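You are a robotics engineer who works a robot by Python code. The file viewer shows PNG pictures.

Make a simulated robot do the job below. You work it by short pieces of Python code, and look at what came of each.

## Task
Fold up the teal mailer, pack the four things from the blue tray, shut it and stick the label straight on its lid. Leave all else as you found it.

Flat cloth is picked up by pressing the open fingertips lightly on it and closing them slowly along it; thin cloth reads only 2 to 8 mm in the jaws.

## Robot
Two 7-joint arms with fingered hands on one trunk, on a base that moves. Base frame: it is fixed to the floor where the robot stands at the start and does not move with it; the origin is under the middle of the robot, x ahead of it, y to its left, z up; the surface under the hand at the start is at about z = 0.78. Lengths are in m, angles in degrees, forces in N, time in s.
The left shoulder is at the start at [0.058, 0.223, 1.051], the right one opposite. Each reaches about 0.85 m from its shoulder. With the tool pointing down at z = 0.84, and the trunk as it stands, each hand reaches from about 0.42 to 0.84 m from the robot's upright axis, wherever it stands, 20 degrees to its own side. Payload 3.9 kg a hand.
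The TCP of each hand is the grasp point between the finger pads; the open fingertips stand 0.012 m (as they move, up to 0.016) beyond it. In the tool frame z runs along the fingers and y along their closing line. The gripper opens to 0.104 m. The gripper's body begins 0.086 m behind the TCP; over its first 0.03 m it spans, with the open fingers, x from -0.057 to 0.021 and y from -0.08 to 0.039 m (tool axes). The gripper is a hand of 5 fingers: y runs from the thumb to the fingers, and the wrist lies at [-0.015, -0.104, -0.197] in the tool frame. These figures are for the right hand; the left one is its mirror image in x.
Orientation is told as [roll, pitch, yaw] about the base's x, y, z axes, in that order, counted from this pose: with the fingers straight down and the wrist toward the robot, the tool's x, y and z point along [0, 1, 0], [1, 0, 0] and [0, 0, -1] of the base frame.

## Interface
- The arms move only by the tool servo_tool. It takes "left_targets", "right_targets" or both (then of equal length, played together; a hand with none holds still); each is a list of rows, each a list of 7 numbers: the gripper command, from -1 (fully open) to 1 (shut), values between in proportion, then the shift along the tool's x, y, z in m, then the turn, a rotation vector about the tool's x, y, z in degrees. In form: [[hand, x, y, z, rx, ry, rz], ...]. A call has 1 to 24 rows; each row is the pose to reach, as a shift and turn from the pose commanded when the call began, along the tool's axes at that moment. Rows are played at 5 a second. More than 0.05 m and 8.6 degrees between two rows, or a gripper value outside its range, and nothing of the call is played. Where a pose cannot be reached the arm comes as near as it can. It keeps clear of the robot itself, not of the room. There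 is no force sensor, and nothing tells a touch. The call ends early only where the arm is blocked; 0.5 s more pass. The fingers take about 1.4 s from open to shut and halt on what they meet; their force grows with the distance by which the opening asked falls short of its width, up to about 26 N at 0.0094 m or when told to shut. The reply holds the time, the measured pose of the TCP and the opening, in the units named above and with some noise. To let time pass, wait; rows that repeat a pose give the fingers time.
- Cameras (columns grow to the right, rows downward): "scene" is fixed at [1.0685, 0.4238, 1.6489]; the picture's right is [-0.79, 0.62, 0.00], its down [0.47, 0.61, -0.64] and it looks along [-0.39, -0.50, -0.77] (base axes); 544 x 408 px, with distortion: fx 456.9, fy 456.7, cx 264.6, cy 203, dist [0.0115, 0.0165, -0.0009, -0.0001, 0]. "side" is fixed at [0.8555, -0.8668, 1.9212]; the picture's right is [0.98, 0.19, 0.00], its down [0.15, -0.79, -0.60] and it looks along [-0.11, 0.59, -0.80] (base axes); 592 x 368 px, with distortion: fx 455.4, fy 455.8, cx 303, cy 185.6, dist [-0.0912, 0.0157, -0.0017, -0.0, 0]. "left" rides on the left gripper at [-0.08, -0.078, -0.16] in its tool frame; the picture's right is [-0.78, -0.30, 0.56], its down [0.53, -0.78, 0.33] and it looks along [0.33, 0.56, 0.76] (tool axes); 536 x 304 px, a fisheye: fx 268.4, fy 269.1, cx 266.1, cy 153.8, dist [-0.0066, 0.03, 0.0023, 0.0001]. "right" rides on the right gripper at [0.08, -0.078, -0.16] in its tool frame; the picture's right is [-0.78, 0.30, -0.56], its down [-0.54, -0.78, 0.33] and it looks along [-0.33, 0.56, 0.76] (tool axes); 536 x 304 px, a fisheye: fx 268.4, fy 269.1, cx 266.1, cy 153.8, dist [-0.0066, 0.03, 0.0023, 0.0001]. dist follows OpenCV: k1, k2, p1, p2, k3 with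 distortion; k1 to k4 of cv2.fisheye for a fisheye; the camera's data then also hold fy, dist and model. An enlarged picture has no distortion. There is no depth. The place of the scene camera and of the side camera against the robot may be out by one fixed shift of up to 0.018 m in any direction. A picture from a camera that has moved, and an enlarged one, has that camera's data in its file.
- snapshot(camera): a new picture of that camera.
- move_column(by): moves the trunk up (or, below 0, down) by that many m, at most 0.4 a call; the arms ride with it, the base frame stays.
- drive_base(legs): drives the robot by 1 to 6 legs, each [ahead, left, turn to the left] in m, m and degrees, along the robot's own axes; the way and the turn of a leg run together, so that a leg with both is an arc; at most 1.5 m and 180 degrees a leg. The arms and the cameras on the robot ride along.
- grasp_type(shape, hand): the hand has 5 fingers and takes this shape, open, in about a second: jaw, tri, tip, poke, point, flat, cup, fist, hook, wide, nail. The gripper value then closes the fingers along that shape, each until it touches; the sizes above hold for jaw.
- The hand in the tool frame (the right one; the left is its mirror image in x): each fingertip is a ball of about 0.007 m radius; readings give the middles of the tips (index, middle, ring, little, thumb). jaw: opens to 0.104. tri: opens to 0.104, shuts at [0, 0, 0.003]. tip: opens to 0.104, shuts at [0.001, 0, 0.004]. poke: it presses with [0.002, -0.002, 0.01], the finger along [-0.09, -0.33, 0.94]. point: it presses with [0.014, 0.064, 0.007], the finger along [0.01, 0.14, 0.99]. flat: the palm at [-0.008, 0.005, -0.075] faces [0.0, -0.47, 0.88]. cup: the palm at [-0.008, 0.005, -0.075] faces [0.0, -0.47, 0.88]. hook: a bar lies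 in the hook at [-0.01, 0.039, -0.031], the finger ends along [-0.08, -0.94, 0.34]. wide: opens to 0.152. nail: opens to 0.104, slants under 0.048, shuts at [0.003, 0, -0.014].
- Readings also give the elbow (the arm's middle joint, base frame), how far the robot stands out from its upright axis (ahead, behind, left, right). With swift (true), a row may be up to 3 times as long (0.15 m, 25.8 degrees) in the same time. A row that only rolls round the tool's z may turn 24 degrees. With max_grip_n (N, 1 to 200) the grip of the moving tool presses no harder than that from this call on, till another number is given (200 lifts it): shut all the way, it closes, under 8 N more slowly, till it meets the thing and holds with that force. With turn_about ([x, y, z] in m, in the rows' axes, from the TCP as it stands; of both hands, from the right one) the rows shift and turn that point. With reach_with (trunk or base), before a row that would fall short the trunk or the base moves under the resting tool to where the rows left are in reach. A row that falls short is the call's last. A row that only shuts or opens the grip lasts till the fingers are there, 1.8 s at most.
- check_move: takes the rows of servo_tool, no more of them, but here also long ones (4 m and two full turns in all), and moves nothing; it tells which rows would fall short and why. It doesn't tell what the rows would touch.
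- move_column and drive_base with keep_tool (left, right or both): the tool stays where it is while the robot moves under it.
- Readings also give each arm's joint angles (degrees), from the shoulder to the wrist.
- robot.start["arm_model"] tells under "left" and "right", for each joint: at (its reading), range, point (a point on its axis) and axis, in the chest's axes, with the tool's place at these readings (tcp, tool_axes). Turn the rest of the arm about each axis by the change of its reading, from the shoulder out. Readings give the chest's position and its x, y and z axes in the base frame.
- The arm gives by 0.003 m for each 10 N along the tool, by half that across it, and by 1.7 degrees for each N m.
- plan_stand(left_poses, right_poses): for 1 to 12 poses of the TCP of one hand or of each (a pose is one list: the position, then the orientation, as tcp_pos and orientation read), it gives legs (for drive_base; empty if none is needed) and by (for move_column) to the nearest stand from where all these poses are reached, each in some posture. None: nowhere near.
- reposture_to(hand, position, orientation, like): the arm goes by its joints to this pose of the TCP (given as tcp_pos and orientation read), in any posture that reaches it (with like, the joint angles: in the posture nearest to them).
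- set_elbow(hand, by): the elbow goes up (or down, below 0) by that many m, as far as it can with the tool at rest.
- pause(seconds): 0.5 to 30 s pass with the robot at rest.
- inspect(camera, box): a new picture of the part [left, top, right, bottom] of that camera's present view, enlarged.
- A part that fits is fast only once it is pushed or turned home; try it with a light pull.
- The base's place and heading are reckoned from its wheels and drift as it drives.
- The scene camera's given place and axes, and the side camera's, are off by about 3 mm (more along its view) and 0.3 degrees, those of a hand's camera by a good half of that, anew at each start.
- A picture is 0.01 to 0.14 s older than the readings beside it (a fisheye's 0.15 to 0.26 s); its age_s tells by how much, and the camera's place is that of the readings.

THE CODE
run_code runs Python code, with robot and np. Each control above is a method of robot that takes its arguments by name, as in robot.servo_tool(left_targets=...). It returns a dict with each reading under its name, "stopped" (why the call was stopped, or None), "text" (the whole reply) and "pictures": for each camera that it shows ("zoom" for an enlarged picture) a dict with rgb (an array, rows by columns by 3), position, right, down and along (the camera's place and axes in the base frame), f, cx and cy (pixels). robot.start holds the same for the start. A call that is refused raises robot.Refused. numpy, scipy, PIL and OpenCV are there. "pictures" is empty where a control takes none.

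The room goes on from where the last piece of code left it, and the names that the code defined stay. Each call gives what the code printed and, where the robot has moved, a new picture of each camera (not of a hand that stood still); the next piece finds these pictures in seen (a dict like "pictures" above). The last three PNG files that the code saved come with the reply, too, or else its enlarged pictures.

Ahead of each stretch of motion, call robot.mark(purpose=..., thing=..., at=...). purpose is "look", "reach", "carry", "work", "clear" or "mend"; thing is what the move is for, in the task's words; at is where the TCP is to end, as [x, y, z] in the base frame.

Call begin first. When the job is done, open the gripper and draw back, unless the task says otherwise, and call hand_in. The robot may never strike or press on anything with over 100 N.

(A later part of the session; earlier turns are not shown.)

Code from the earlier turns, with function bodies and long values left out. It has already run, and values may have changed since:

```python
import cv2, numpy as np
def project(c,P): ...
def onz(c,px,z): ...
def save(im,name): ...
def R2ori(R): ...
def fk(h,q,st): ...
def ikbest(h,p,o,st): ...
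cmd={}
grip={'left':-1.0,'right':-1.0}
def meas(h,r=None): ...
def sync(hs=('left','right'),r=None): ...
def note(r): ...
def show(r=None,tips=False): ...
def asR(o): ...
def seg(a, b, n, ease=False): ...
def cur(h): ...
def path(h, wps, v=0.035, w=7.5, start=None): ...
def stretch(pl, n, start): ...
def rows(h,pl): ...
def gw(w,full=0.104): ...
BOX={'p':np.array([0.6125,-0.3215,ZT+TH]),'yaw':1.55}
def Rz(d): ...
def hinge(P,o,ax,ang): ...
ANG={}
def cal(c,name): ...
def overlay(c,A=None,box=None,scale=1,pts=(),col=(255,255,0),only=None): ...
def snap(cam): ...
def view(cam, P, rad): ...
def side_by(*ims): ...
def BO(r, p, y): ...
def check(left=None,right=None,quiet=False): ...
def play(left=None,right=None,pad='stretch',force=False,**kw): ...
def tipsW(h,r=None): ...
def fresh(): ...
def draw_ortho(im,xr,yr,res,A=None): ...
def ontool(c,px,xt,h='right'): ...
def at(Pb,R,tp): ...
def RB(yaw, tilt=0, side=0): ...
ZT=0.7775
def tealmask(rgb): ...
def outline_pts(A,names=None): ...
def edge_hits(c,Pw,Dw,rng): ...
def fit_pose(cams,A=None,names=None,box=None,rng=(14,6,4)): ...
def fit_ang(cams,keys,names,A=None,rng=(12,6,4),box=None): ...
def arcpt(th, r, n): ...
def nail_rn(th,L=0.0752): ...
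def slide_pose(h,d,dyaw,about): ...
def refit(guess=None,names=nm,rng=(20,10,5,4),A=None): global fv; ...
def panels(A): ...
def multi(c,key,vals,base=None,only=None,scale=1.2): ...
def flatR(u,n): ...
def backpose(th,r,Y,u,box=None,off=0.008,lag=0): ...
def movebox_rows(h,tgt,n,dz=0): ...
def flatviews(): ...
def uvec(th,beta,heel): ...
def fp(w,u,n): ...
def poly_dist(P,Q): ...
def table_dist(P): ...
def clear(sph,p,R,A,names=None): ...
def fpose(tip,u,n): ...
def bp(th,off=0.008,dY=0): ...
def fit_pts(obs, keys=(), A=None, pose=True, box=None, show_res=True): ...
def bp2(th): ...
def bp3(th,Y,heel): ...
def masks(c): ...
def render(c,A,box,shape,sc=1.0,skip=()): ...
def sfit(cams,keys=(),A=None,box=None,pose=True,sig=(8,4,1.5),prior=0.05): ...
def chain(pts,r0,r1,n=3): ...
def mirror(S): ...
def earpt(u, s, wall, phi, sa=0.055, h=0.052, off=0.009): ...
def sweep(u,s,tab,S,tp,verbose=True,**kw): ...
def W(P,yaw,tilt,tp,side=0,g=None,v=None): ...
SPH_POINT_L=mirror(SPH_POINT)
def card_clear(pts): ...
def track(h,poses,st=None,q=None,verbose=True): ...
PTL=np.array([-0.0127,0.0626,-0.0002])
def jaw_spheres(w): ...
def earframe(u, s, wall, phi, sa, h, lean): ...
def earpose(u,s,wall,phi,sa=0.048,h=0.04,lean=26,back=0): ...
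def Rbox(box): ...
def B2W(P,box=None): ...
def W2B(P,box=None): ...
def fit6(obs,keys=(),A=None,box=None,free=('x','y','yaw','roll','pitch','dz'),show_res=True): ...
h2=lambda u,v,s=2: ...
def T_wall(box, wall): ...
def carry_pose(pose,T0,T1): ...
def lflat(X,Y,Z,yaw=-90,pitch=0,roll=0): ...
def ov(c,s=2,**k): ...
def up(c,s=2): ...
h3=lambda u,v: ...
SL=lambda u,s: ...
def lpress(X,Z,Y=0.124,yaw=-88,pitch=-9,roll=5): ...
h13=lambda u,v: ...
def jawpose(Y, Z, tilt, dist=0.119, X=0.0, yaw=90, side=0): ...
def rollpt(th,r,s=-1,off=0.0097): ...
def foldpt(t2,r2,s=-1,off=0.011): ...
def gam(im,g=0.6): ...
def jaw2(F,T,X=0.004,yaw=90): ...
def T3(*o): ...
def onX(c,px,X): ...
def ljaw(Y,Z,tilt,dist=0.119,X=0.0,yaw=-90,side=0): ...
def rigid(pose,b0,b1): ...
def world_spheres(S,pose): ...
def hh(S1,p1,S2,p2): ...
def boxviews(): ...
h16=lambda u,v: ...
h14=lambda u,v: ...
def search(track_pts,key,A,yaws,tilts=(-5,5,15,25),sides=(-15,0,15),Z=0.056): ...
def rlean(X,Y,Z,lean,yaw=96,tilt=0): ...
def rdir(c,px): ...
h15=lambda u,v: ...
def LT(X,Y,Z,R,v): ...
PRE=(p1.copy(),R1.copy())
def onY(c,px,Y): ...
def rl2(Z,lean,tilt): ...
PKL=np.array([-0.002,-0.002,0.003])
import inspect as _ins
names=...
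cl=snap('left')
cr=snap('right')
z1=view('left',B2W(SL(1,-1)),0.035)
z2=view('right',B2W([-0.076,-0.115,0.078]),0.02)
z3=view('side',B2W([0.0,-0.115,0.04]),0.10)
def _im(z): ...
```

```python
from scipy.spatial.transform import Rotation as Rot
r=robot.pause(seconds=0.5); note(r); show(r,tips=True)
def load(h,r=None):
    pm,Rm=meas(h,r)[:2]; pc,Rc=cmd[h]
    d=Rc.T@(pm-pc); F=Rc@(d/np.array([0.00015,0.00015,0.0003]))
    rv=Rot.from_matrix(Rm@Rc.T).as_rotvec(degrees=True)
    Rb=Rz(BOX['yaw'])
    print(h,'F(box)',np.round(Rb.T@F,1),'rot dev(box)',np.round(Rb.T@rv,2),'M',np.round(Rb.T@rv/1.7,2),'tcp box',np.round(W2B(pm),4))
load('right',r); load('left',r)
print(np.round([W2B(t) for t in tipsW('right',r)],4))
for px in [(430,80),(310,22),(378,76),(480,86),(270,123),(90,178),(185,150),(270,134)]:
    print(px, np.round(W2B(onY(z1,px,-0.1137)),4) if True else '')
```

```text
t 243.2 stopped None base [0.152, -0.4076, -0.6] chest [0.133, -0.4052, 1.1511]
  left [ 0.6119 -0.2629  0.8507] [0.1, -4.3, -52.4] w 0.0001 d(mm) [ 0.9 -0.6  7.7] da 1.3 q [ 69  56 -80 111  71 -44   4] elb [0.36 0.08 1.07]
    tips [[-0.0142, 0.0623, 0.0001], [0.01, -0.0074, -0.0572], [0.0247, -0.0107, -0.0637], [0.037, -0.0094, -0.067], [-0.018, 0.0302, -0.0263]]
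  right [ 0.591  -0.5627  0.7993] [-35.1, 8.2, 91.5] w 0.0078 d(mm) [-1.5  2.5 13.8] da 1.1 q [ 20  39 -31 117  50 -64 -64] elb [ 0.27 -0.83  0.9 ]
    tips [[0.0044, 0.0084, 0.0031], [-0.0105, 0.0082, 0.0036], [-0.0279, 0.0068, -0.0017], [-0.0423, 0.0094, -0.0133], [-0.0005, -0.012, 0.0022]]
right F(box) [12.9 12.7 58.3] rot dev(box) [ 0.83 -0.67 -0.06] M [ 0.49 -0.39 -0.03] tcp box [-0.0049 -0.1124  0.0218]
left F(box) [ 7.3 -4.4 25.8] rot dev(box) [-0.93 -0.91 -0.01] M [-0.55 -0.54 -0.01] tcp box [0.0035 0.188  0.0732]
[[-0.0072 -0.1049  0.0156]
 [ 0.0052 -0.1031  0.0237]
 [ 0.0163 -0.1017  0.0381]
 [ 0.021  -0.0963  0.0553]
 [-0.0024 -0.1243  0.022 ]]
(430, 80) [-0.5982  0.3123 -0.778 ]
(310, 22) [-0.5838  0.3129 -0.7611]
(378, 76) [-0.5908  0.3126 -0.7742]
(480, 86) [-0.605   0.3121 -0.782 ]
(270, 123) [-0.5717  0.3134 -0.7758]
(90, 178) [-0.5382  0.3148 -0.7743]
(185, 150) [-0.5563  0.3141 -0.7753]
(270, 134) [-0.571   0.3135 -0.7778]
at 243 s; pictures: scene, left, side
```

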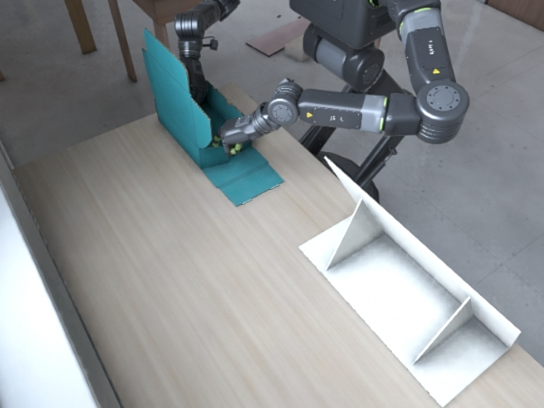

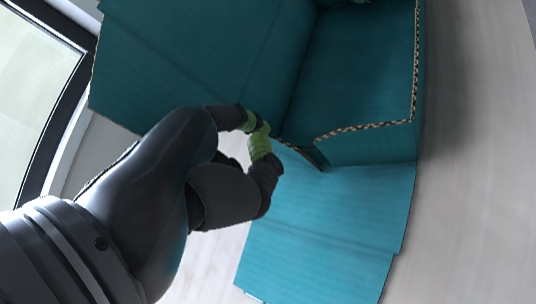

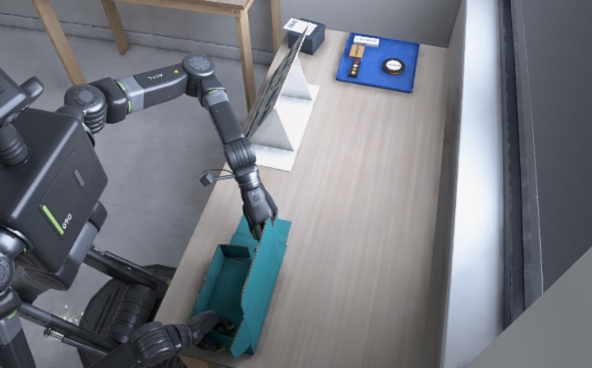

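```python
print(PTL, PKL, LT(0.036,0.129,0.0785,RB(-50,3,0),0.02))
print(np.round(RB(-50,3,0),3))
print(len(SPH_POINT_L), np.round(np.array([list(s[0])+[s[1]] if len(s)==2 else list(s) for s in SPH_POINT_L]),3))
JS=jaw_spheres(0.008)
print(len(JS), np.round(np.array([list(s[0])+[s[1]] if len(s)==2 else list(s) for s in JS]),3))
A=dict(ANG); A.update(F=88,B=91,lid=-2)
print(clear(SPH_POINT_L,*cmd['left'],A))
print(hh(SPH_POINT_L,cmd['left'],JS,cmd['right']))
print(list(panels(A).keys()))
```

```text
[-0.0127  0.0626 -0.0002] [-0.002 -0.002  0.003] (array([ 0.6158, -0.2661,  0.8495]), array([[ 0.7921,  0.6096,  0.0319],
       [ 0.6104, -0.791 , -0.0415],
       [ 0.    ,  0.0523, -0.9986]]), None, 0.02)
[[ 0.792  0.61   0.032]
 [ 0.61  -0.791 -0.041]
 [ 0.     0.052 -0.999]]
62 [[ 0.038  0.017 -0.087  0.019]
 [ 0.016  0.017 -0.087  0.019]
 [-0.004  0.017 -0.087  0.019]
 [ 0.038 -0.009 -0.103  0.019]
 [ 0.016 -0.009 -0.103  0.019]
 [-0.004 -0.009 -0.103  0.019]
 [ 0.038 -0.033 -0.12   0.019]
 [ 0.016 -0.033 -0.12   0.019]
 [-0.004 -0.033 -0.12   0.019]
 [ 0.015 -0.051 -0.13   0.034]
 [ 0.015 -0.068 -0.152  0.038]
 [ 0.015 -0.086 -0.174  0.042]
 [ 0.015 -0.104 -0.197  0.046]
 [-0.085 -0.085 -0.17   0.025]
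 [-0.05  -0.09  -0.18   0.012]
 [-0.004  0.028 -0.076  0.01 ]
 [-0.006  0.038 -0.065  0.009]
 [-0.007  0.048 -0.053  0.009]
 [-0.009  0.058 -0.042  0.009]
 [-0.011  0.061 -0.029  0.008]
 [-0.012  0.064 -0.015  0.008]
 [-0.014  0.067 -0.002  0.008]
 [ 0.014  0.028 -0.076  0.01 ]
 [ 0.013  0.027 -0.059  0.009]
 [ 0.012  0.025 -0.043  0.009]
 [ 0.011  0.024 -0.026  0.009]
 [ 0.011  0.015 -0.029  0.009]
 [ 0.011  0.007 -0.031  0.009]
 [ 0.011 -0.002 -0.034  0.008]
 [ 0.011 -0.004 -0.041  0.008]
 [ 0.011 -0.006 -0.048  0.008]
 [ 0.01  -0.008 -0.055  0.008]
 [ 0.03   0.028 -0.076  0.01 ]
 [ 0.029  0.027 -0.061  0.009]
 [ 0.029  0.025 -0.045  0.009]
 [ 0.028  0.024 -0.03   0.009]
 [ 0.028  0.015 -0.033  0.009]
 [ 0.028  0.007 -0.035  0.009]
 [ 0.028 -0.002 -0.038  0.008]
 [ 0.027 -0.005 -0.044  0.008]
 [ 0.026 -0.008 -0.051  0.008]
 [ 0.025 -0.01  -0.057  0.008]
 [ 0.046  0.028 -0.076  0.01 ]
 [ 0.045  0.027 -0.065  0.009]
 [ 0.045  0.025 -0.053  0.009]
 [ 0.044  0.024 -0.042  0.009]
 [ 0.044  0.015 -0.045  0.009]
 [ 0.044  0.007 -0.047  0.009]
 [ 0.044 -0.002 -0.05   0.008]
 [ 0.042 -0.005 -0.054  0.008]
 [ 0.04  -0.007 -0.057  0.008]
 [ 0.038 -0.01  -0.061  0.008]
 [-0.005 -0.035 -0.09   0.017]
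 [-0.008 -0.031 -0.077  0.016]
 [-0.011 -0.026 -0.063  0.015]
 [-0.014 -0.022 -0.05   0.014]
 [-0.015 -0.012 -0.043  0.013]
 [-0.017 -0.002 -0.037  0.012]
 [-0.018  0.008 -0.03   0.011]
 [-0.018  0.017 -0.029  0.01 ]
 [-0.018  0.025 -0.028  0.009]
 [-0.018  0.034 -0.027  0.008]]
65 [[-0.038  0.017 -0.087  0.019]
 [-0.016  0.017 -0.087  0.019]
 [ 0.004  0.017 -0.087  0.019]
 [-0.038 -0.009 -0.103  0.019]
 [-0.016 -0.009 -0.103  0.019]
 [ 0.004 -0.009 -0.103  0.019]
 [-0.038 -0.033 -0.12   0.019]
 [-0.016 -0.033 -0.12   0.019]
 [ 0.004 -0.033 -0.12   0.019]
 [-0.015 -0.051 -0.13   0.034]
 [-0.015 -0.068 -0.152  0.038]
 [-0.015 -0.086 -0.174  0.042]
 [-0.015 -0.104 -0.197  0.046]
 [ 0.085 -0.085 -0.17   0.025]
 [ 0.05  -0.09  -0.18   0.012]
 [ 0.004  0.028 -0.076  0.01 ]
 [ 0.004  0.032 -0.062  0.009]
 [ 0.005  0.036 -0.047  0.009]
 [ 0.005  0.04  -0.032  0.009]
 [ 0.005  0.035 -0.025  0.009]
 [ 0.005  0.031 -0.018  0.008]
 [ 0.006  0.027 -0.01   0.008]
 [ 0.006  0.021 -0.006  0.008]
 [ 0.006  0.016 -0.001  0.008]
 [ 0.006  0.011  0.003  0.008]
 [-0.014  0.028 -0.076  0.01 ]
 [-0.014  0.033 -0.061  0.009]
 [-0.013  0.038 -0.046  0.009]
 [-0.012  0.043 -0.032  0.009]
 [-0.012  0.038 -0.024  0.009]
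 [-0.012  0.033 -0.017  0.008]
 [-0.012  0.028 -0.01   0.008]
 [-0.011  0.022 -0.006  0.008]
 [-0.011  0.017 -0.001  0.008]
 [-0.011  0.011  0.003  0.008]
 [-0.03   0.028 -0.076  0.01 ]
 [-0.03   0.032 -0.062  0.009]
 [-0.029  0.037 -0.048  0.009]
 [-0.029  0.041 -0.033  0.009]
 [-0.028  0.036 -0.026  0.009]
 [-0.028  0.032 -0.019  0.008]
 [-0.028  0.027 -0.012  0.008]
 [-0.028  0.022 -0.008  0.008]
 [-0.028  0.016 -0.004  0.008]
 [-0.028  0.011  0.     0.008]
 [-0.046  0.028 -0.076  0.01 ]
 [-0.045  0.032 -0.064  0.009]
 [-0.045  0.035 -0.052  0.009]
 [-0.044  0.039 -0.04   0.009]
 [-0.044  0.035 -0.034  0.009]
 [-0.044  0.031 -0.029  0.008]
 [-0.043  0.027 -0.023  0.008]
 [-0.043  0.022 -0.02   0.008]
 [-0.043  0.018 -0.016  0.008]
 [-0.042  0.013 -0.013  0.008]
 [ 0.003 -0.035 -0.095  0.017]
 [ 0.002 -0.037 -0.083  0.016]
 [ 0.002 -0.039 -0.072  0.015]
 [ 0.001 -0.041 -0.06   0.014]
 [ 0.001 -0.036 -0.047  0.013]
 [ 0.    -0.03  -0.035  0.012]
 [ 0.    -0.025 -0.022  0.011]
 [ 0.    -0.021 -0.014  0.01 ]
 [ 0.    -0.016 -0.005  0.009]
 [ 0.    -0.011  0.003  0.008]]
{'base': 61, 'F': 83, 'eFL': 35, 'eFR': 242, 'B': 37, 'eBL': -2, 'eBR': 238, 'lid': 39, 'tuck': 110, 'wL': 19, 'wR': 234, 'oL': 61, 'iL': 84, 'oR': 240, 'iR': 233, 'table': 63}
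180
['base', 'slot11', 'slot1-1', 'slot-11', 'slot-1-1', 'F', 'eFL', 'eFR', 'B', 'eBL', 'eBR', 'lid', 'tuck', 'wL', 'wR', 'oL', 'iL', 'oR', 'iR']
at 243 s; pictures: none, as the robot has not moved
```

```python
print([ (j['range']) for j in robot.start['arm_model']['left']['joints']] if 'joints' in robot.start['arm_model']['left'] else robot.start['arm_model']['left'].keys())
fax=np.array([-0.10,0.30,0.95]); fax/=np.linalg.norm(fax)
pmR,RmR=meas('right')[:2]
res=[]
Rb=Rz(BOX['yaw'])
for X in (0.03,0.04,0.05,0.058):
  for yaw in (-100,-90,-75,-60,-45,-30,-15):
    for tilt in (-30,-22,-15,-8,0):
      for side in (-20,-10,0,10,20):
        R=RB(yaw,tilt,side); f=Rb.T@(R@fax)
        if abs(f[1])>0.14 or abs(f[0])>0.36: continue
        p=B2W([X,-0.113,0.090])-R@PTL
        d=hh(SPH_POINT_L,(p,R),JS,(pmR,RmR))
        c=clear(SPH_POINT_L,p,R,A,['lid','wR','tuck','B','F'])
        res.append((min(d,c['lid']+4,c['wR']+4,c['tuck']+4),X,yaw,tilt,side,np.round(f,2),d,c))
res.sort(key=lambda t:-t[0])
for t in res[:25]: print(t)
```

```text
dict_keys(['at', 'range', 'point', 'axis', 'slides', 'tcp', 'tool_axes'])
(11, 0.05, -15, -22, 0, array([-0.1 , -0.08, -0.99]), 12, {'F': 99, 'B': 19, 'lid': 7, 'tuck': 30, 'wR': 7, 'table': 82})
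(9, 0.03, -75, -22, 20, array([ 0.2 ,  0.13, -0.97]), 9, {'F': 93, 'B': 42, 'lid': 6, 'tuck': 27, 'wR': 12, 'table': 82})
(9, 0.04, -15, -30, 10, array([-0.19,  0.12, -0.97]), 11, {'F': 97, 'B': 28, 'lid': 5, 'tuck': 22, 'wR': 12, 'table': 81})
(9, 0.05, -15, -22, 10, array([-0.06,  0.08, -0.99]), 9, {'F': 97, 'B': 19, 'lid': 9, 'tuck': 29, 'wR': 8, 'table': 82})
(8, 0.04, -30, -22, 0, array([-0.12, -0.05, -0.99]), 9, {'F': 93, 'B': 29, 'lid': 4, 'tuck': 26, 'wR': 17, 'table': 82})
(8, 0.04, -15, -30, 0, array([-0.23, -0.04, -0.97]), 13, {'F': 100, 'B': 28, 'lid': 4, 'tuck': 23, 'wR': 12, 'table': 82})
(8, 0.058, -15, -15, 0, array([ 0.02, -0.11, -0.99]), 8, {'F': 96, 'B': 12, 'lid': 5, 'tuck': 37, 'wR': 5, 'table': 83})
(7, 0.05, -45, -15, 20, array([ 0.2 ,  0.13, -0.97]), 7, {'F': 90, 'B': 21, 'lid': 6, 'tuck': 28, 'wR': 16, 'table': 82})
(6, 0.03, -75, -15, 20, array([ 0.24,  0.01, -0.97]), 6, {'F': 89, 'B': 42, 'lid': 8, 'tuck': 32, 'wR': 18, 'table': 82})
(6, 0.03, -60, -22, 10, array([ 0.02,  0.1 , -0.99]), 7, {'F': 91, 'B': 41, 'lid': 2, 'tuck': 19, 'wR': 12, 'table': 82})
(6, 0.03, -30, -30, 0, array([-0.24,  0.02, -0.97]), 7, {'F': 93, 'B': 38, 'lid': 2, 'tuck': 20, 'wR': 19, 'table': 82})
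(6, 0.04, -60, -8, 10, array([ 0.14, -0.11, -0.98]), 6, {'F': 89, 'B': 32, 'lid': 3, 'tuck': 28, 'wR': 27, 'table': 83})
(6, 0.05, -60, -8, 20, array([ 0.28, -0.03, -0.96]), 9, {'F': 90, 'B': 22, 'lid': 2, 'tuck': 31, 'wR': 17, 'table': 83})
(6, 0.05, -30, -15, 0, array([-0.01, -0.11, -0.99]), 11, {'F': 94, 'B': 20, 'lid': 2, 'tuck': 30, 'wR': 12, 'table': 83})
(5, 0.03, -90, -22, 20, array([ 0.23,  0.07, -0.97]), 16, {'F': 100, 'B': 44, 'lid': 1, 'tuck': 21, 'wR': 6, 'table': 82})
(5, 0.03, -90, -15, 20, array([ 0.23, -0.05, -0.97]), 15, {'F': 99, 'B': 44, 'lid': 1, 'tuck': 22, 'wR': 11, 'table': 82})
(5, 0.03, -45, -22, 0, array([-0.13, -0.02, -0.99]), 6, {'F': 89, 'B': 39, 'lid': 1, 'tuck': 21, 'wR': 25, 'table': 82})
(5, 0.04, -60, -15, 20, array([ 0.22,  0.07, -0.97]), 5, {'F': 89, 'B': 31, 'lid': 8, 'tuck': 31, 'wR': 18, 'table': 82})
(5, 0.05, -30, -15, 10, array([ 0.07,  0.04, -1.  ]), 5, {'F': 90, 'B': 20, 'lid': 8, 'tuck': 31, 'wR': 14, 'table': 83})
(5, 0.058, -45, -8, 20, array([ 0.28,  0.04, -0.96]), 5, {'F': 87, 'B': 14, 'lid': 6, 'tuck': 31, 'wR': 8, 'table': 83})
(5, 0.058, -30, -8, 10, array([ 0.18, -0.02, -0.98]), 5, {'F': 85, 'B': 13, 'lid': 9, 'tuck': 36, 'wR': 7, 'table': 83})
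(5, 0.058, -15, -15, 10, array([ 0.06,  0.05, -1.  ]), 5, {'F': 93, 'B': 12, 'lid': 9, 'tuck': 33, 'wR': 5, 'table': 83})
(4, 0.03, -75, -15, 10, array([ 0.08, -0.02, -1.  ]), 11, {'F': 94, 'B': 42, 'lid': 0, 'tuck': 16, 'wR': 12, 'table': 83})
(4, 0.03, -75, -8, 20, array([ 0.27, -0.1 , -0.96]), 4, {'F': 85, 'B': 43, 'lid': 10, 'tuck': 38, 'wR': 27, 'table': 83})
(4, 0.03, -15, -30, 0, array([-0.23, -0.04, -0.97]), 4, {'F': 92, 'B': 37, 'lid': 14, 'tuck': 32, 'wR': 21, 'table': 82})
at 243 s; pictures: none, as the robot has not moved
```

```python
print(robot.start['arm_model']['left']['range'])
def pinfo(P):
    return np.round(W2B(P[0]),4), np.round(R2ori(P[1]),1)
print(pinfo(PRE), pinfo(rl2(0.0236,35,0)), pinfo(rl2(0.0236,35,4)), pinfo(cmd['right']))
IXt=np.array([0.0044,0.0084,0.0031])
for P in (PRE, rl2(0.0236,35,0), rl2(0.0236,35,4),(pmR,RmR)):
    print(np.round(W2B(P[0]+P[1]@IXt),4), np.round(W2B(P[0]+P[1]@np.array([-0.0005,-0.012,0.0022])),4))
RP=rl2(0.0236,35,3)[:2]
res=[]
for X in (0.03,0.035,0.04,0.045,0.05):
  for yaw in (-75,-60,-45,-30):
    for tilt in (-25,-20,-15,-10):
      for side in (-5,0,5,10,15,20):
        R=RB(yaw,tilt,side); f=Rb.T@(R@fax)
        if abs(f[1])>0.08 or abs(f[0])>0.2: continue
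        p=B2W([X,-0.113,0.090])-R@PTL
        d=hh(SPH_POINT_L,(p,R),JS,RP)
        c=clear(SPH_POINT_L,p,R,A,['lid','wR','tuck','B','F'])
        res.append((min(d,c['lid']+6,c['wR']+4,c['tuck']+4),X,yaw,tilt,side,np.round(f,2),d,c['lid'],c['wR']))
res.sort(key=lambda t:-t[0])
for t in res[:15]: print(t)
```

```text
[[-66.0, 170.0], [-23.0, 147.0], [-147.0, 147.0], [2.0, 144.0], [-164.0, 164.0], [-115.0, 115.0], [-172.0, 172.0]]
(array([-0.0033, -0.1148,  0.0236]), array([-35. ,   0. ,  91.6])) (array([-0.0033, -0.1148,  0.0236]), array([-35. ,   0. ,  91.6])) (array([-0.0033, -0.1148,  0.0236]), array([-35.3,  -4. ,  91.6])) (array([-0.0033, -0.1148,  0.008 ]), array([-34.4,   9. ,  91.7]))
[-0.0057 -0.1066  0.0185] [-0.0008 -0.1267  0.0221]
[-0.0057 -0.1066  0.0185] [-0.0008 -0.1267  0.0221]
[-0.0057 -0.1062  0.0191] [-0.0008 -0.1266  0.0213]
[-0.0072 -0.1049  0.0156] [-0.0024 -0.1243  0.022 ]
(8, 0.03, -75, -20, 15, array([ 0.13,  0.08, -0.99]), 8, 2, 7)
(7, 0.04, -60, -10, 10, array([ 0.12, -0.08, -0.99]), 7, 1, 27)
(7, 0.045, -60, -10, 15, array([ 0.19, -0.04, -0.98]), 8, 1, 22)
(7, 0.05, -30, -20, 10, array([-0.  ,  0.08, -1.  ]), 7, 1, 11)
(6, 0.03, -75, -15, 10, array([ 0.08, -0.02, -1.  ]), 9, 0, 12)
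(6, 0.03, -75, -15, 15, array([ 0.16, -0.01, -0.99]), 6, 4, 14)
(6, 0.04, -60, -15, 15, array([ 0.15,  0.04, -0.99]), 6, 3, 18)
(6, 0.04, -30, -25, 0, array([-0.16, -0.02, -0.99]), 7, 0, 15)
(6, 0.045, -30, -20, 0, array([-0.09, -0.07, -0.99]), 6, 1, 13)
(6, 0.05, -45, -15, 15, array([ 0.14,  0.07, -0.99]), 6, 1, 16)
(5, 0.035, -75, -15, 15, array([ 0.16, -0.01, -0.99]), 11, -1, 11)
(5, 0.035, -60, -15, 10, array([ 0.08, -0.  , -1.  ]), 5, 2, 21)
(5, 0.04, -45, -20, 10, array([ 0.02,  0.08, -1.  ]), 5, 1, 18)
(5, 0.04, -30, -25, 5, array([-0.12,  0.05, -0.99]), 5, 2, 16)
(4, 0.03, -75, -20, 10, array([ 0.05,  0.06, -1.  ]), 10, -2, 4)
at 243 s; pictures: none, as the robot has not moved
```

```python
RF=RB(-60,-15,12)
print(np.round(Rb.T@(RF@fax),2))
wps=[LT(0.036,0.127,0.103,RB(-50,0,0),0.02), LT(0.025,0.02,0.122,RB(-58,-10,8),0.035), LT(0.037,-0.075,0.118,RF,0.03), LT(0.04,-0.113,0.104,RF,0.015)]
pl=path('left',wps)
RPn=rl2(0.0195,35,-2)
pr=path('right',[(RPn[0],RPn[1],1.0,0.005)])
print(len(pl),len(pr))
for q in pl:
    c=clear(SPH_POINT_L,q[0],q[1],A,['lid','wR','tuck','B','F','wL','eFL'])
    print(np.round(W2B(q[0]+q[1]@PTL),3), hh(SPH_POINT_L,q[:2],JS,RPn[:2]), c)
check(left=pl)
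```

```text
[ 0.11  0.01 -0.99]
13 3
[0.036 0.13  0.085] 184 {'F': 88, 'eFL': 43, 'B': 34, 'lid': 36, 'tuck': 95, 'wL': 14, 'wR': 231, 'table': 79}
[0.038 0.127 0.1  ] 183 {'F': 96, 'eFL': 53, 'B': 37, 'lid': 33, 'tuck': 82, 'wL': 8, 'wR': 228, 'table': 94}
[0.035 0.1   0.105] 157 {'F': 90, 'eFL': 60, 'B': 42, 'lid': 34, 'tuck': 57, 'wL': 2, 'wR': 201, 'table': 99}
[0.033 0.073 0.11 ] 131 {'F': 91, 'eFL': 65, 'B': 47, 'lid': 17, 'tuck': 32, 'wL': 8, 'wR': 176, 'table': 103}
[0.03  0.046 0.114] 107 {'F': 94, 'eFL': 79, 'B': 52, 'lid': 12, 'tuck': 23, 'wL': 17, 'wR': 151, 'table': 108}
[0.027 0.02  0.119] 84 {'F': 98, 'eFL': 98, 'B': 57, 'lid': 14, 'tuck': 20, 'wL': 34, 'wR': 127, 'table': 112}
[ 0.03  -0.004  0.118] 64 {'F': 100, 'eFL': 114, 'B': 54, 'lid': 10, 'tuck': 17, 'wL': 49, 'wR': 104, 'table': 111}
[ 0.033 -0.028  0.117] 46 {'F': 102, 'eFL': 131, 'B': 51, 'lid': 7, 'tuck': 14, 'wL': 69, 'wR': 81, 'table': 110}
[ 0.036 -0.051  0.116] 34 {'F': 105, 'eFL': 149, 'B': 49, 'lid': 4, 'tuck': 12, 'wL': 92, 'wR': 60, 'table': 109}
[ 0.039 -0.075  0.115] 32 {'F': 107, 'eFL': 169, 'B': 46, 'lid': 1, 'tuck': 9, 'wL': 116, 'wR': 41, 'table': 108}
[ 0.04  -0.088  0.11 ] 30 {'F': 105, 'eFL': 176, 'B': 42, 'lid': 0, 'tuck': 11, 'wL': 125, 'wR': 34, 'table': 103}
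[ 0.041 -0.1    0.106] 24 {'F': 103, 'eFL': 184, 'B': 38, 'lid': -1, 'tuck': 13, 'wL': 134, 'wR': 29, 'table': 98}
[ 0.042 -0.113  0.101] 18 {'F': 101, 'eFL': 193, 'B': 34, 'lid': -2, 'tuck': 16, 'wL': 144, 'wR': 17, 'table': 94}
at 243 s; pictures: scene, side
```

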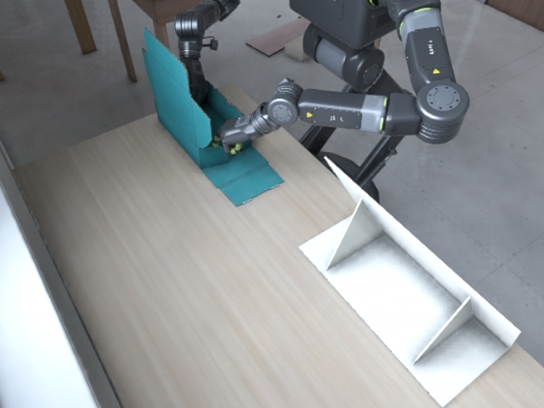

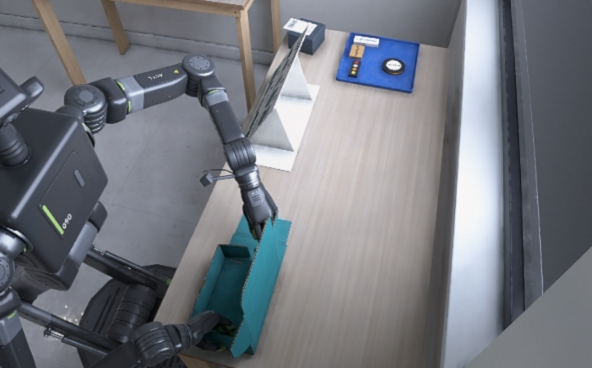

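```python
wps=[LT(0.030,0.125,0.103,RB(-50,0,0),0.02), LT(0.005,0.02,0.122,RB(-58,-10,8),0.04), LT(0.025,-0.075,0.118,RF,0.035), LT(0.036,-0.113,0.102,RF,0.018)]
pl=path('left',wps)
print(min(min(clear(SPH_POINT_L,q[0],q[1],A,['lid','wR','tuck','B','F','wL','eFL']).values()) for q in pl[:-1]), min(hh(SPH_POINT_L,q[:2],JS,RPn[:2]) for q in pl))
ck=check(left=pl); print(ck if not isinstance(ck,dict) else ck.get('text'))
```

```text
6 14
True
at 243 s; pictures: scene, side
```

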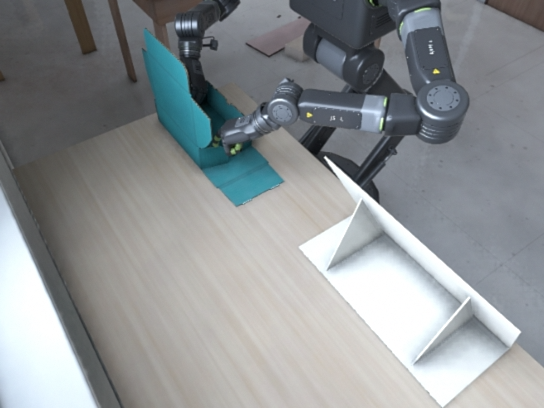

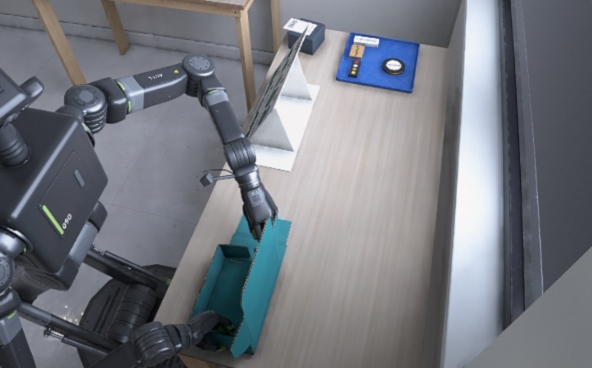

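```python
robot.mark(purpose='reach',thing='top of the right inner wall of the teal mailer',at=[float(x) for x in pl[-1][0]])
pr=path('right',[(RPn[0],RPn[1],1.0,0.005)])
pr=pr+[pr[-1]]*(len(pl)-len(pr))
r=play(left=pl,right=pr); show(r,tips=True); load('right',r); load('left',r)
tp=tipsW('left',r)[0]; print('index tip box',np.round(W2B(tp),4))
z1=view('left',B2W([0.03,-0.113,0.085]),0.04); z2=view('right',B2W([0.03,-0.113,0.085]),0.04); z3=view('side',B2W([0.0,-0.08,0.09]),0.13)
save(gam(_im(z1),0.6),'a.png'); save(gam(_im(z2),0.6),'b.png'); save(gam(_im(z3),0.7),'c.png')
```

```text
t 246.6 stopped None base [0.1521, -0.4077, -0.6] chest [0.1365, -0.4094, 1.1528]
  left [ 0.6175 -0.5061  0.897 ] [12.0, 14.9, -62.5] w 0.096 d(mm) [0.4 0.2 1.9] da 0.2 q [ 86   5 -87  86  65 -74  15] elb [ 0.5  -0.18  1.1 ]
    tips [[-0.0144, 0.0612, 0.0006], [0.01, -0.0074, -0.0572], [0.0247, -0.0107, -0.0637], [0.037, -0.0094, -0.067], [-0.018, 0.0302, -0.0263]]
  right [ 0.5917 -0.5649  0.7994] [-34.9, 1.9, 91.5] w 0.0079 d(mm) [-0.8  0.3  2.4] da 0.2 q [ 18  41 -28 116  57 -59 -67] elb [ 0.25 -0.84  0.91]
    tips [[0.0071, 0.0089, 0.0044], [-0.0104, 0.0095, 0.003], [-0.0279, 0.008, 0.0001], [-0.0423, 0.0097, -0.0135], [-0.0011, -0.0112, 0.002]]
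right F(box) [-0.8  2.   9.4] rot dev(box) [ 0.1  -0.03 -0.12] M [ 0.06 -0.02 -0.07] tcp box [-0.0041 -0.1145  0.0219]
left F(box) [2.6 3.4 7.4] rot dev(box) [-0.09 -0.05 -0.12] M [-0.05 -0.03 -0.07] tcp box [ 0.0192 -0.0547  0.1195]
index tip box [ 0.0361 -0.1122  0.1003]
at 247 s; pictures: scene, right, left, side, a.png, b.png, c.png
```

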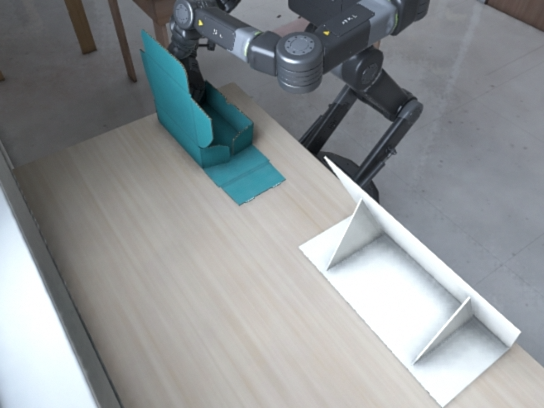

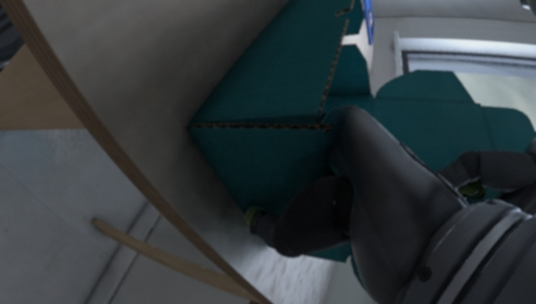

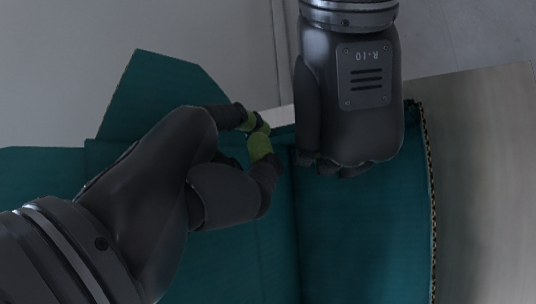

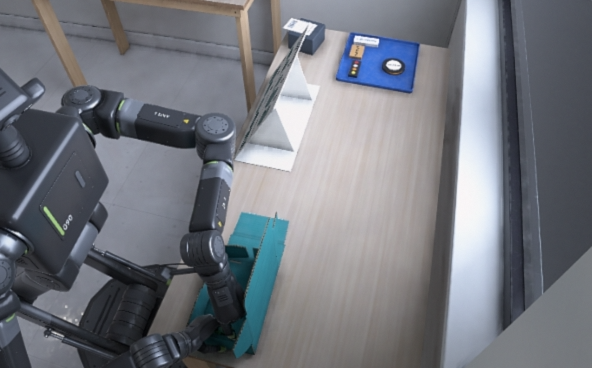

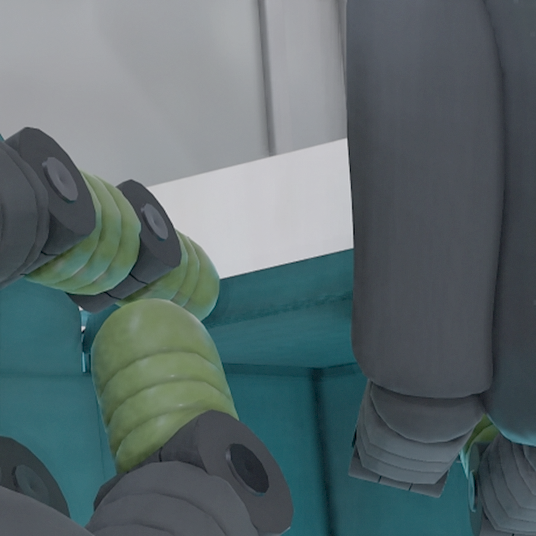

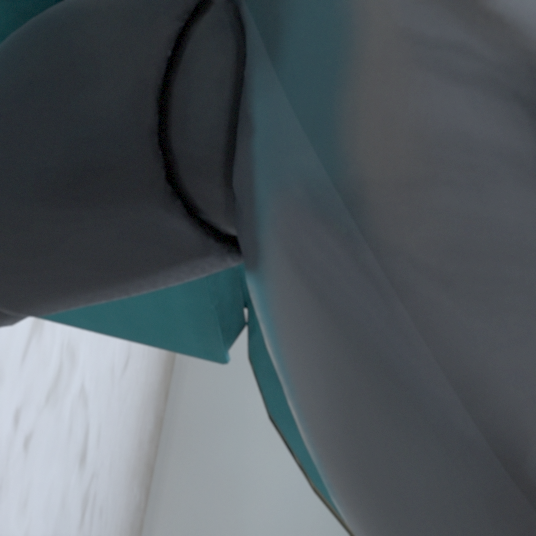

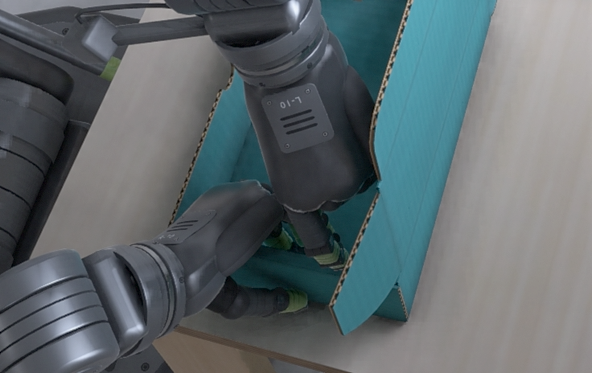

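```python
for px in [(222,279),(352,248),(225,318),(350,290)]:
    print(px,[np.round(W2B(onz(z1,px,B2W([0,0,Z])[2])),4) for Z in (0.077,0.080,0.083)])
print(np.round(W2B(z1['position']),3))
print(project(z1,tp))
for Y,Z in [(-0.1209,0.077),(-0.1135,0.081),(-0.1125,0.081)]:
    print(Y,Z,project(z1,B2W([0.04,Y,Z])),project(z1,B2W([0.01,Y,Z])))
z4=view('side',B2W([0.03,-0.113,0.085]),0.045)
im=gam(_im(z4),0.6); save(im,'c.png')
print(project(z4,tp), [project(z4,B2W([0.0,Y,Z])) for Y,Z in [(-0.1209,0.077),(-0.1135,0.081)]])
im=gam(_im(z1),0.45); save(im,'a.png')
```

```text
(222, 279) [array([ 0.0442, -0.116 ,  0.077 ]), array([ 0.0421, -0.1154,  0.08  ]), array([ 0.0399, -0.1148,  0.083 ])]
(352, 248) [array([ 0.0191, -0.1166,  0.077 ]), array([ 0.0173, -0.1159,  0.08  ]), array([ 0.0155, -0.1153,  0.083 ])]
(225, 318) [array([ 0.0443, -0.1095,  0.077 ]), array([ 0.0422, -0.109 ,  0.08  ]), array([ 0.04  , -0.1085,  0.083 ])]
(350, 290) [array([ 0.0201, -0.1101,  0.077 ]), array([ 0.0183, -0.1096,  0.08  ]), array([ 0.0166, -0.1091,  0.083 ])]
[-0.096 -0.076  0.273]
[175.5183 282.3335]
-0.1209 0.077 [240.1793 245.0535] [400.5164 208.9366]
-0.1135 0.081 [229.7469 287.7719] [391.9492 254.5597]
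-0.1125 0.081 [230.2828 293.8963] [392.5842 261.1775]
[327.5915 126.4069] [array([182.1291, 160.4063]), array([190.2059, 124.2224])]
at 247 s; pictures: c.png, a.png
```

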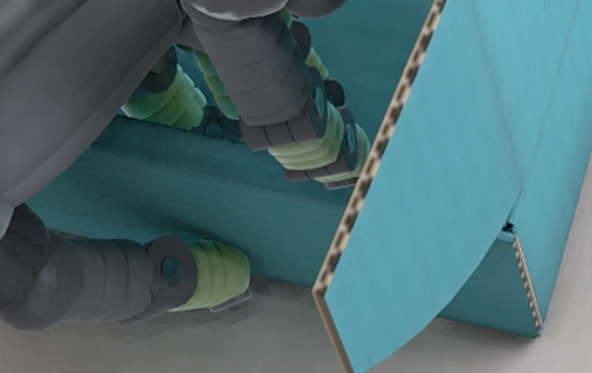

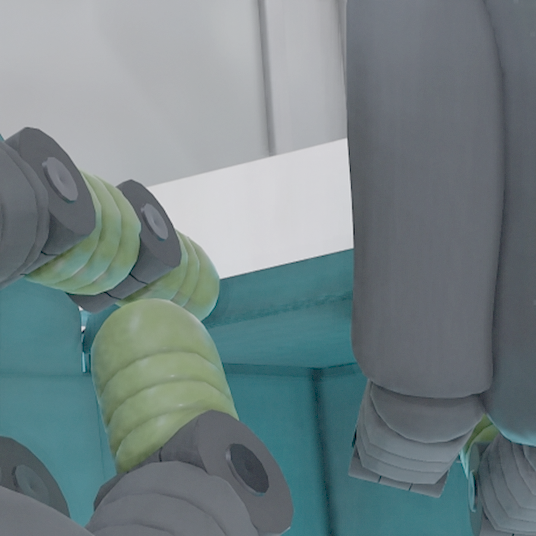

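```python
wps=[LT(0.035,-0.110,0.091,RF,0.008), LT(0.036,-0.110,0.079,RF,0.004)]
pl=path('left',wps); pl=pl+[pl[-1]]
robot.mark(purpose='work',thing='top of the right inner wall of the teal mailer',at=[float(x) for x in pl[-1][0]])
r=play(left=pl); show(r,tips=True); load('right',r); load('left',r)
tp=tipsW('left',r)[0]; print('index tip box',np.round(W2B(tp),4))
z1=view('left',B2W([0.03,-0.113,0.085]),0.04); z2=view('right',B2W([-0.076,-0.115,0.078]),0.02); z3=view('side',B2W([0.04,-0.113,0.085]),0.045)
save(gam(_im(z1),0.6),'a.png'); save(gam(_im(z2),0.6),'b.png'); save(gam(_im(z3),0.6),'c.png')
```

```text
t 248.4 stopped None base [0.152, -0.4076, -0.6] chest [0.1352, -0.4082, 1.1516]
  left [ 0.6168 -0.5044  0.8826] [11.7, 12.9, -62.9] w 0.096 d(mm) [-0.5 -1.1 10.5] da 2.2 q [ 84   6 -87  87  63 -71  16] elb [ 0.5  -0.17  1.1 ]
    tips [[-0.0146, 0.0609, -0.0006], [0.01, -0.0074, -0.0572], [0.0247, -0.0107, -0.0637], [0.037, -0.0094, -0.067], [-0.018, 0.0302, -0.0263]]
  right [ 0.5917 -0.5652  0.7994] [-35.0, 1.9, 91.4] w 0.0079 d(mm) [-0.8  0.   2.4] da 0.3 q [ 18  41 -28 116  57 -59 -68] elb [ 0.25 -0.84  0.91]
    tips [[0.0071, 0.0089, 0.0044], [-0.0104, 0.0095, 0.003], [-0.028, 0.0085, -0.0006], [-0.0431, 0.0112, -0.0128], [-0.0011, -0.0112, 0.002]]
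right F(box) [-0.7  0.   9.4] rot dev(box) [ 0.1  -0.13 -0.22] M [ 0.06 -0.08 -0.13] tcp box [-0.0041 -0.1148  0.0219]
left F(box) [-1.   3.8 37.7] rot dev(box) [-1.97 -0.79 -0.45] M [-1.16 -0.46 -0.26] tcp box [ 0.0184 -0.0531  0.1051]
index tip box [ 0.0349 -0.1114  0.0892]
at 248 s; pictures: scene, left, side, a.png, b.png, c.png
```

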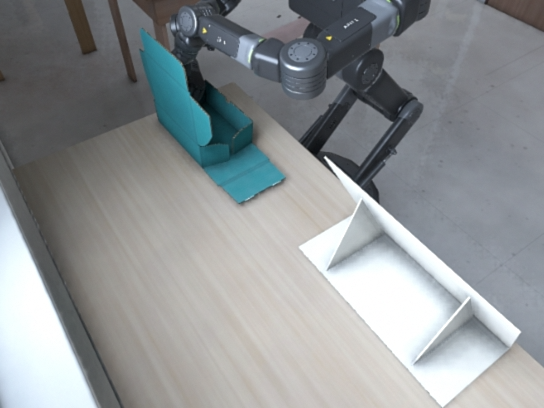

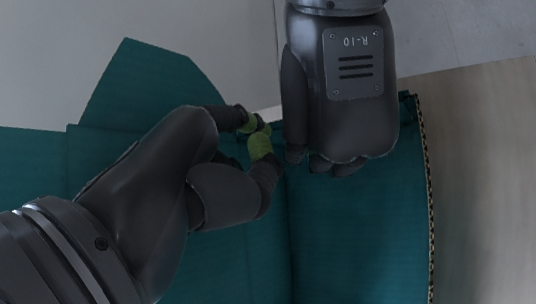

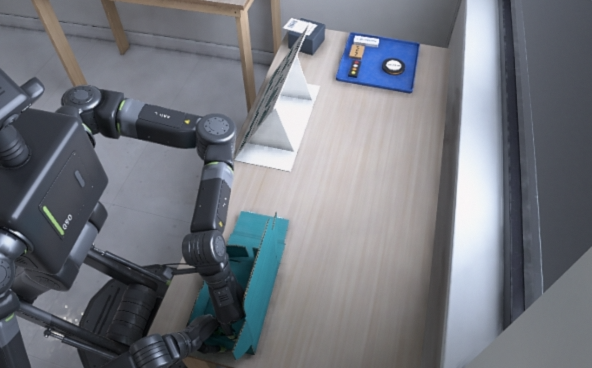

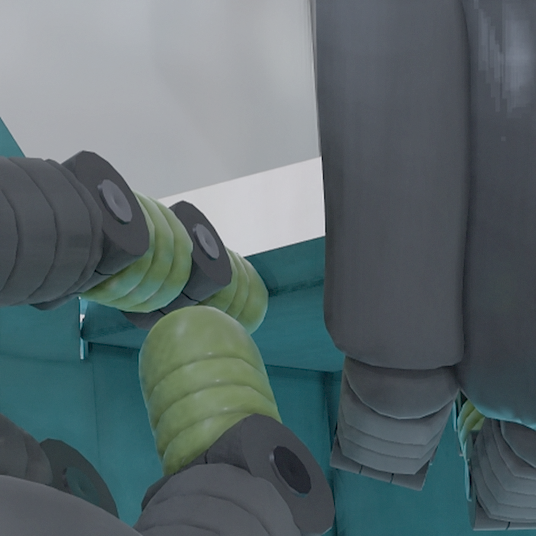

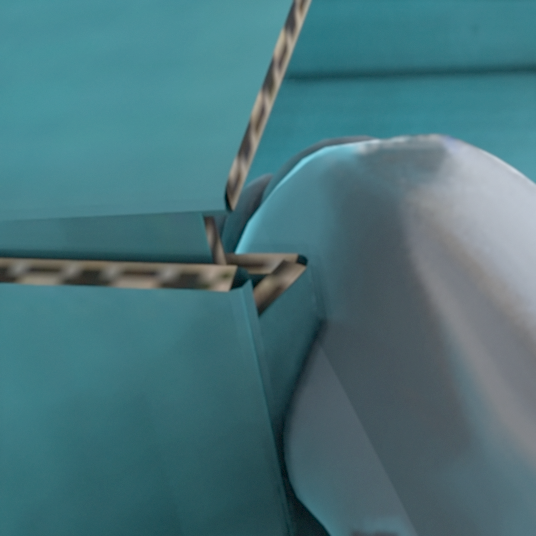

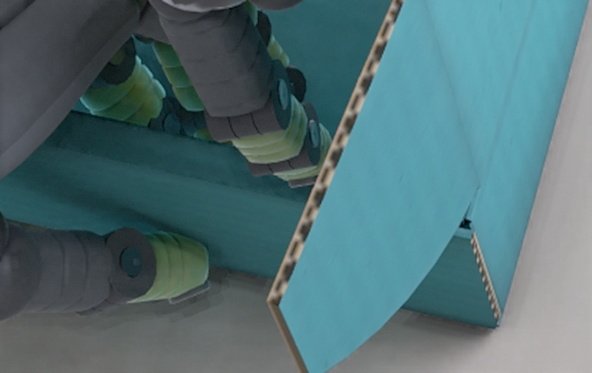

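```python
cr=snap('right')
z5=view('right',B2W([-0.079,-0.115,0.04]),0.055)
save(gam(_im(z5),0.55),'a.png')
z6=view('right',B2W([-0.079,-0.115,0.004]),0.015)
save(gam(_im(z6),0.5),'b.png')
for px in [(236,278),(236,266),(300,258),(258,305),(228,208),(207,216),(222,262),(305,5),(0,272),(0,222),(0,250)]:
    print(px,np.round(onX(z2,px,-0.0785),4))
print(np.round(W2B(z2['position']),3))
save(up(cr,2),'c.png')
```

```text
(236, 278) [-0.0785 -0.1174  0.0776]
(236, 266) [-0.0785 -0.116   0.0772]
(300, 258) [-0.0785 -0.115   0.082 ]
(258, 305) [-0.0785 -0.1203  0.0799]
(228, 208) [-0.0785 -0.1091  0.075 ]
(207, 216) [-0.0785 -0.1101  0.0735]
(222, 262) [-0.0785 -0.1156  0.076 ]
(305, 5) [-0.0785 -0.0802  0.0756]
(0, 272) [-0.0785 -0.1173  0.0575]
(0, 222) [-0.0785 -0.1109  0.0553]
(0, 250) [-0.0785 -0.1145  0.0566]
[-0.156 -0.201  0.109]
at 248 s; pictures: a.png, b.png, c.png
```

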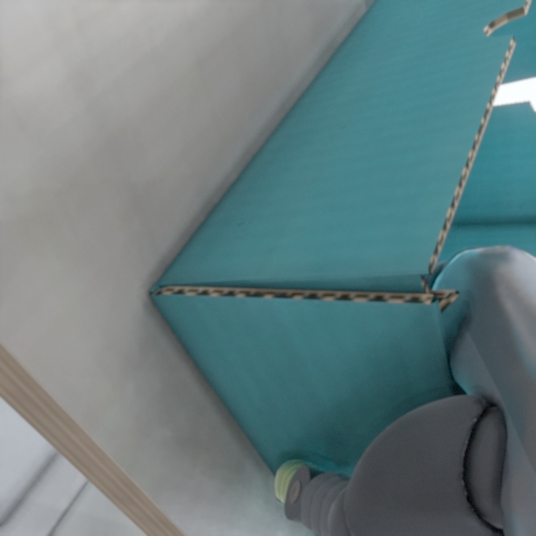

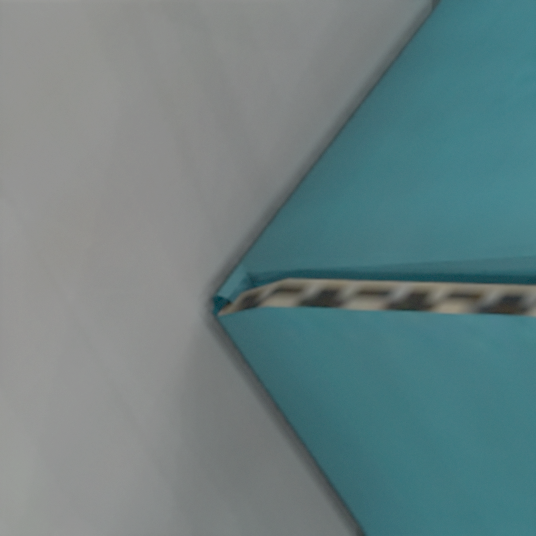

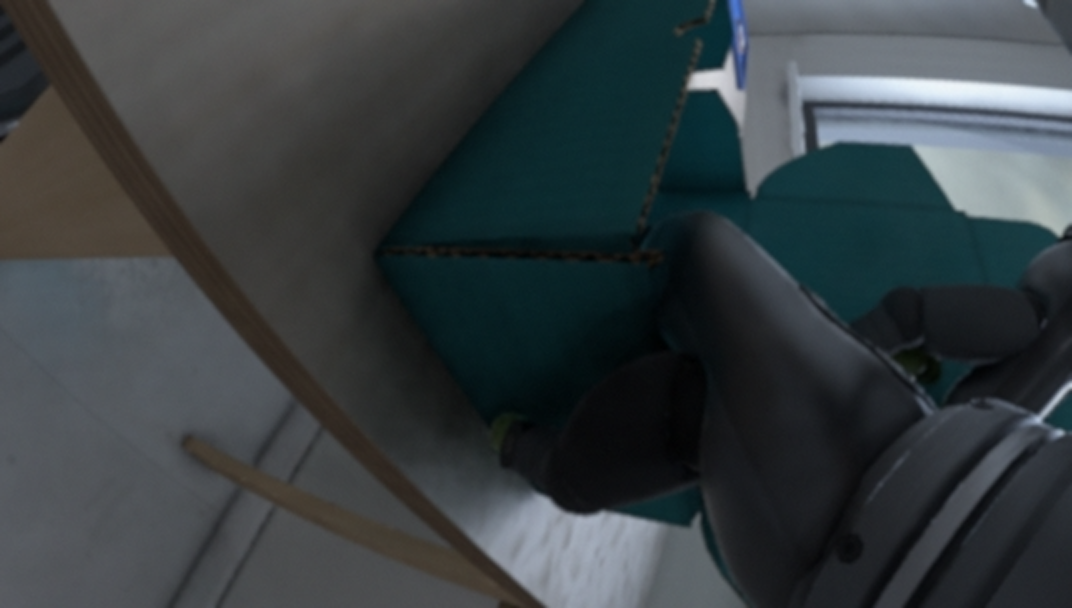

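```python
zt=B2W([0,0,0])[2]; print(zt, ZT)
p0=W2B(onz(z6,(218,312),ZT+0.0005)); p1=W2B(onz(z6,(248,275),ZT+0.004)); print(p0,p1)
print(np.round(onY(z2,(228,208),p1[1]),4), np.round(onY(z2,(207,216),p1[1]),4))
print('outer wall bottom edge', np.round(W2B(onz(z6,(358,533),ZT+0.0005)),4), np.round(W2B(onz(z5,(272,470),ZT+0.0005)),4))
print('front bottom edge', np.round(W2B(onz(z6,(433,5),ZT+0.0005)),4), np.round(W2B(onz(z5,(372,3),ZT+0.0005)),4))
for X in (-0.0745,):
  for px in [(300,258),(258,305),(242,263)]:
    print(px,np.round(onX(z2,px,X),4))
P=panels(A)
for k in ('eFR','F','oR','iR'): print(k,np.round(P[k],4))
boxviews()
```

```text
0.7775 0.7775
[-0.0789 -0.1187  0.0005] [-0.0813 -0.1173  0.004 ]
[-0.0854 -0.1173  0.078 ] [-0.0846 -0.1173  0.0763]
outer wall bottom edge [-0.0552 -0.1194  0.0005] [ 0.0128 -0.1168  0.0005]
front bottom edge [-0.0808 -0.0824  0.0005] [-0.0816  0.0908  0.0005]
(300, 258) [-0.0745 -0.1106  0.0806]
(258, 305) [-0.0745 -0.1162  0.0784]
(242, 263) [-0.0745 -0.1113  0.076 ]
eFR [[-0.0794 -0.118   0.0047]
 [-0.0084 -0.118   0.0072]
 [-0.0046 -0.118   0.0113]
 [-0.0063 -0.118   0.0623]
 [-0.0307 -0.118   0.0734]
 [-0.0818 -0.118   0.0757]]
F [[-0.0793 -0.118   0.0027]
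 [-0.0819 -0.118   0.0779]
 [-0.0819  0.118   0.0779]
 [-0.0793  0.118   0.0027]]
oR [[-0.08   -0.1197  0.0027]
 [-0.08   -0.1197  0.0789]
 [ 0.08   -0.1197  0.0789]
 [ 0.08   -0.1197  0.0027]]
iR [[-0.076  -0.1137  0.079 ]
 [-0.073  -0.1111  0.0041]
 [ 0.073  -0.1111  0.0041]
 [ 0.076  -0.1137  0.079 ]]
at 248 s; pictures: 945_zoom.png, 946_zoom.png
```

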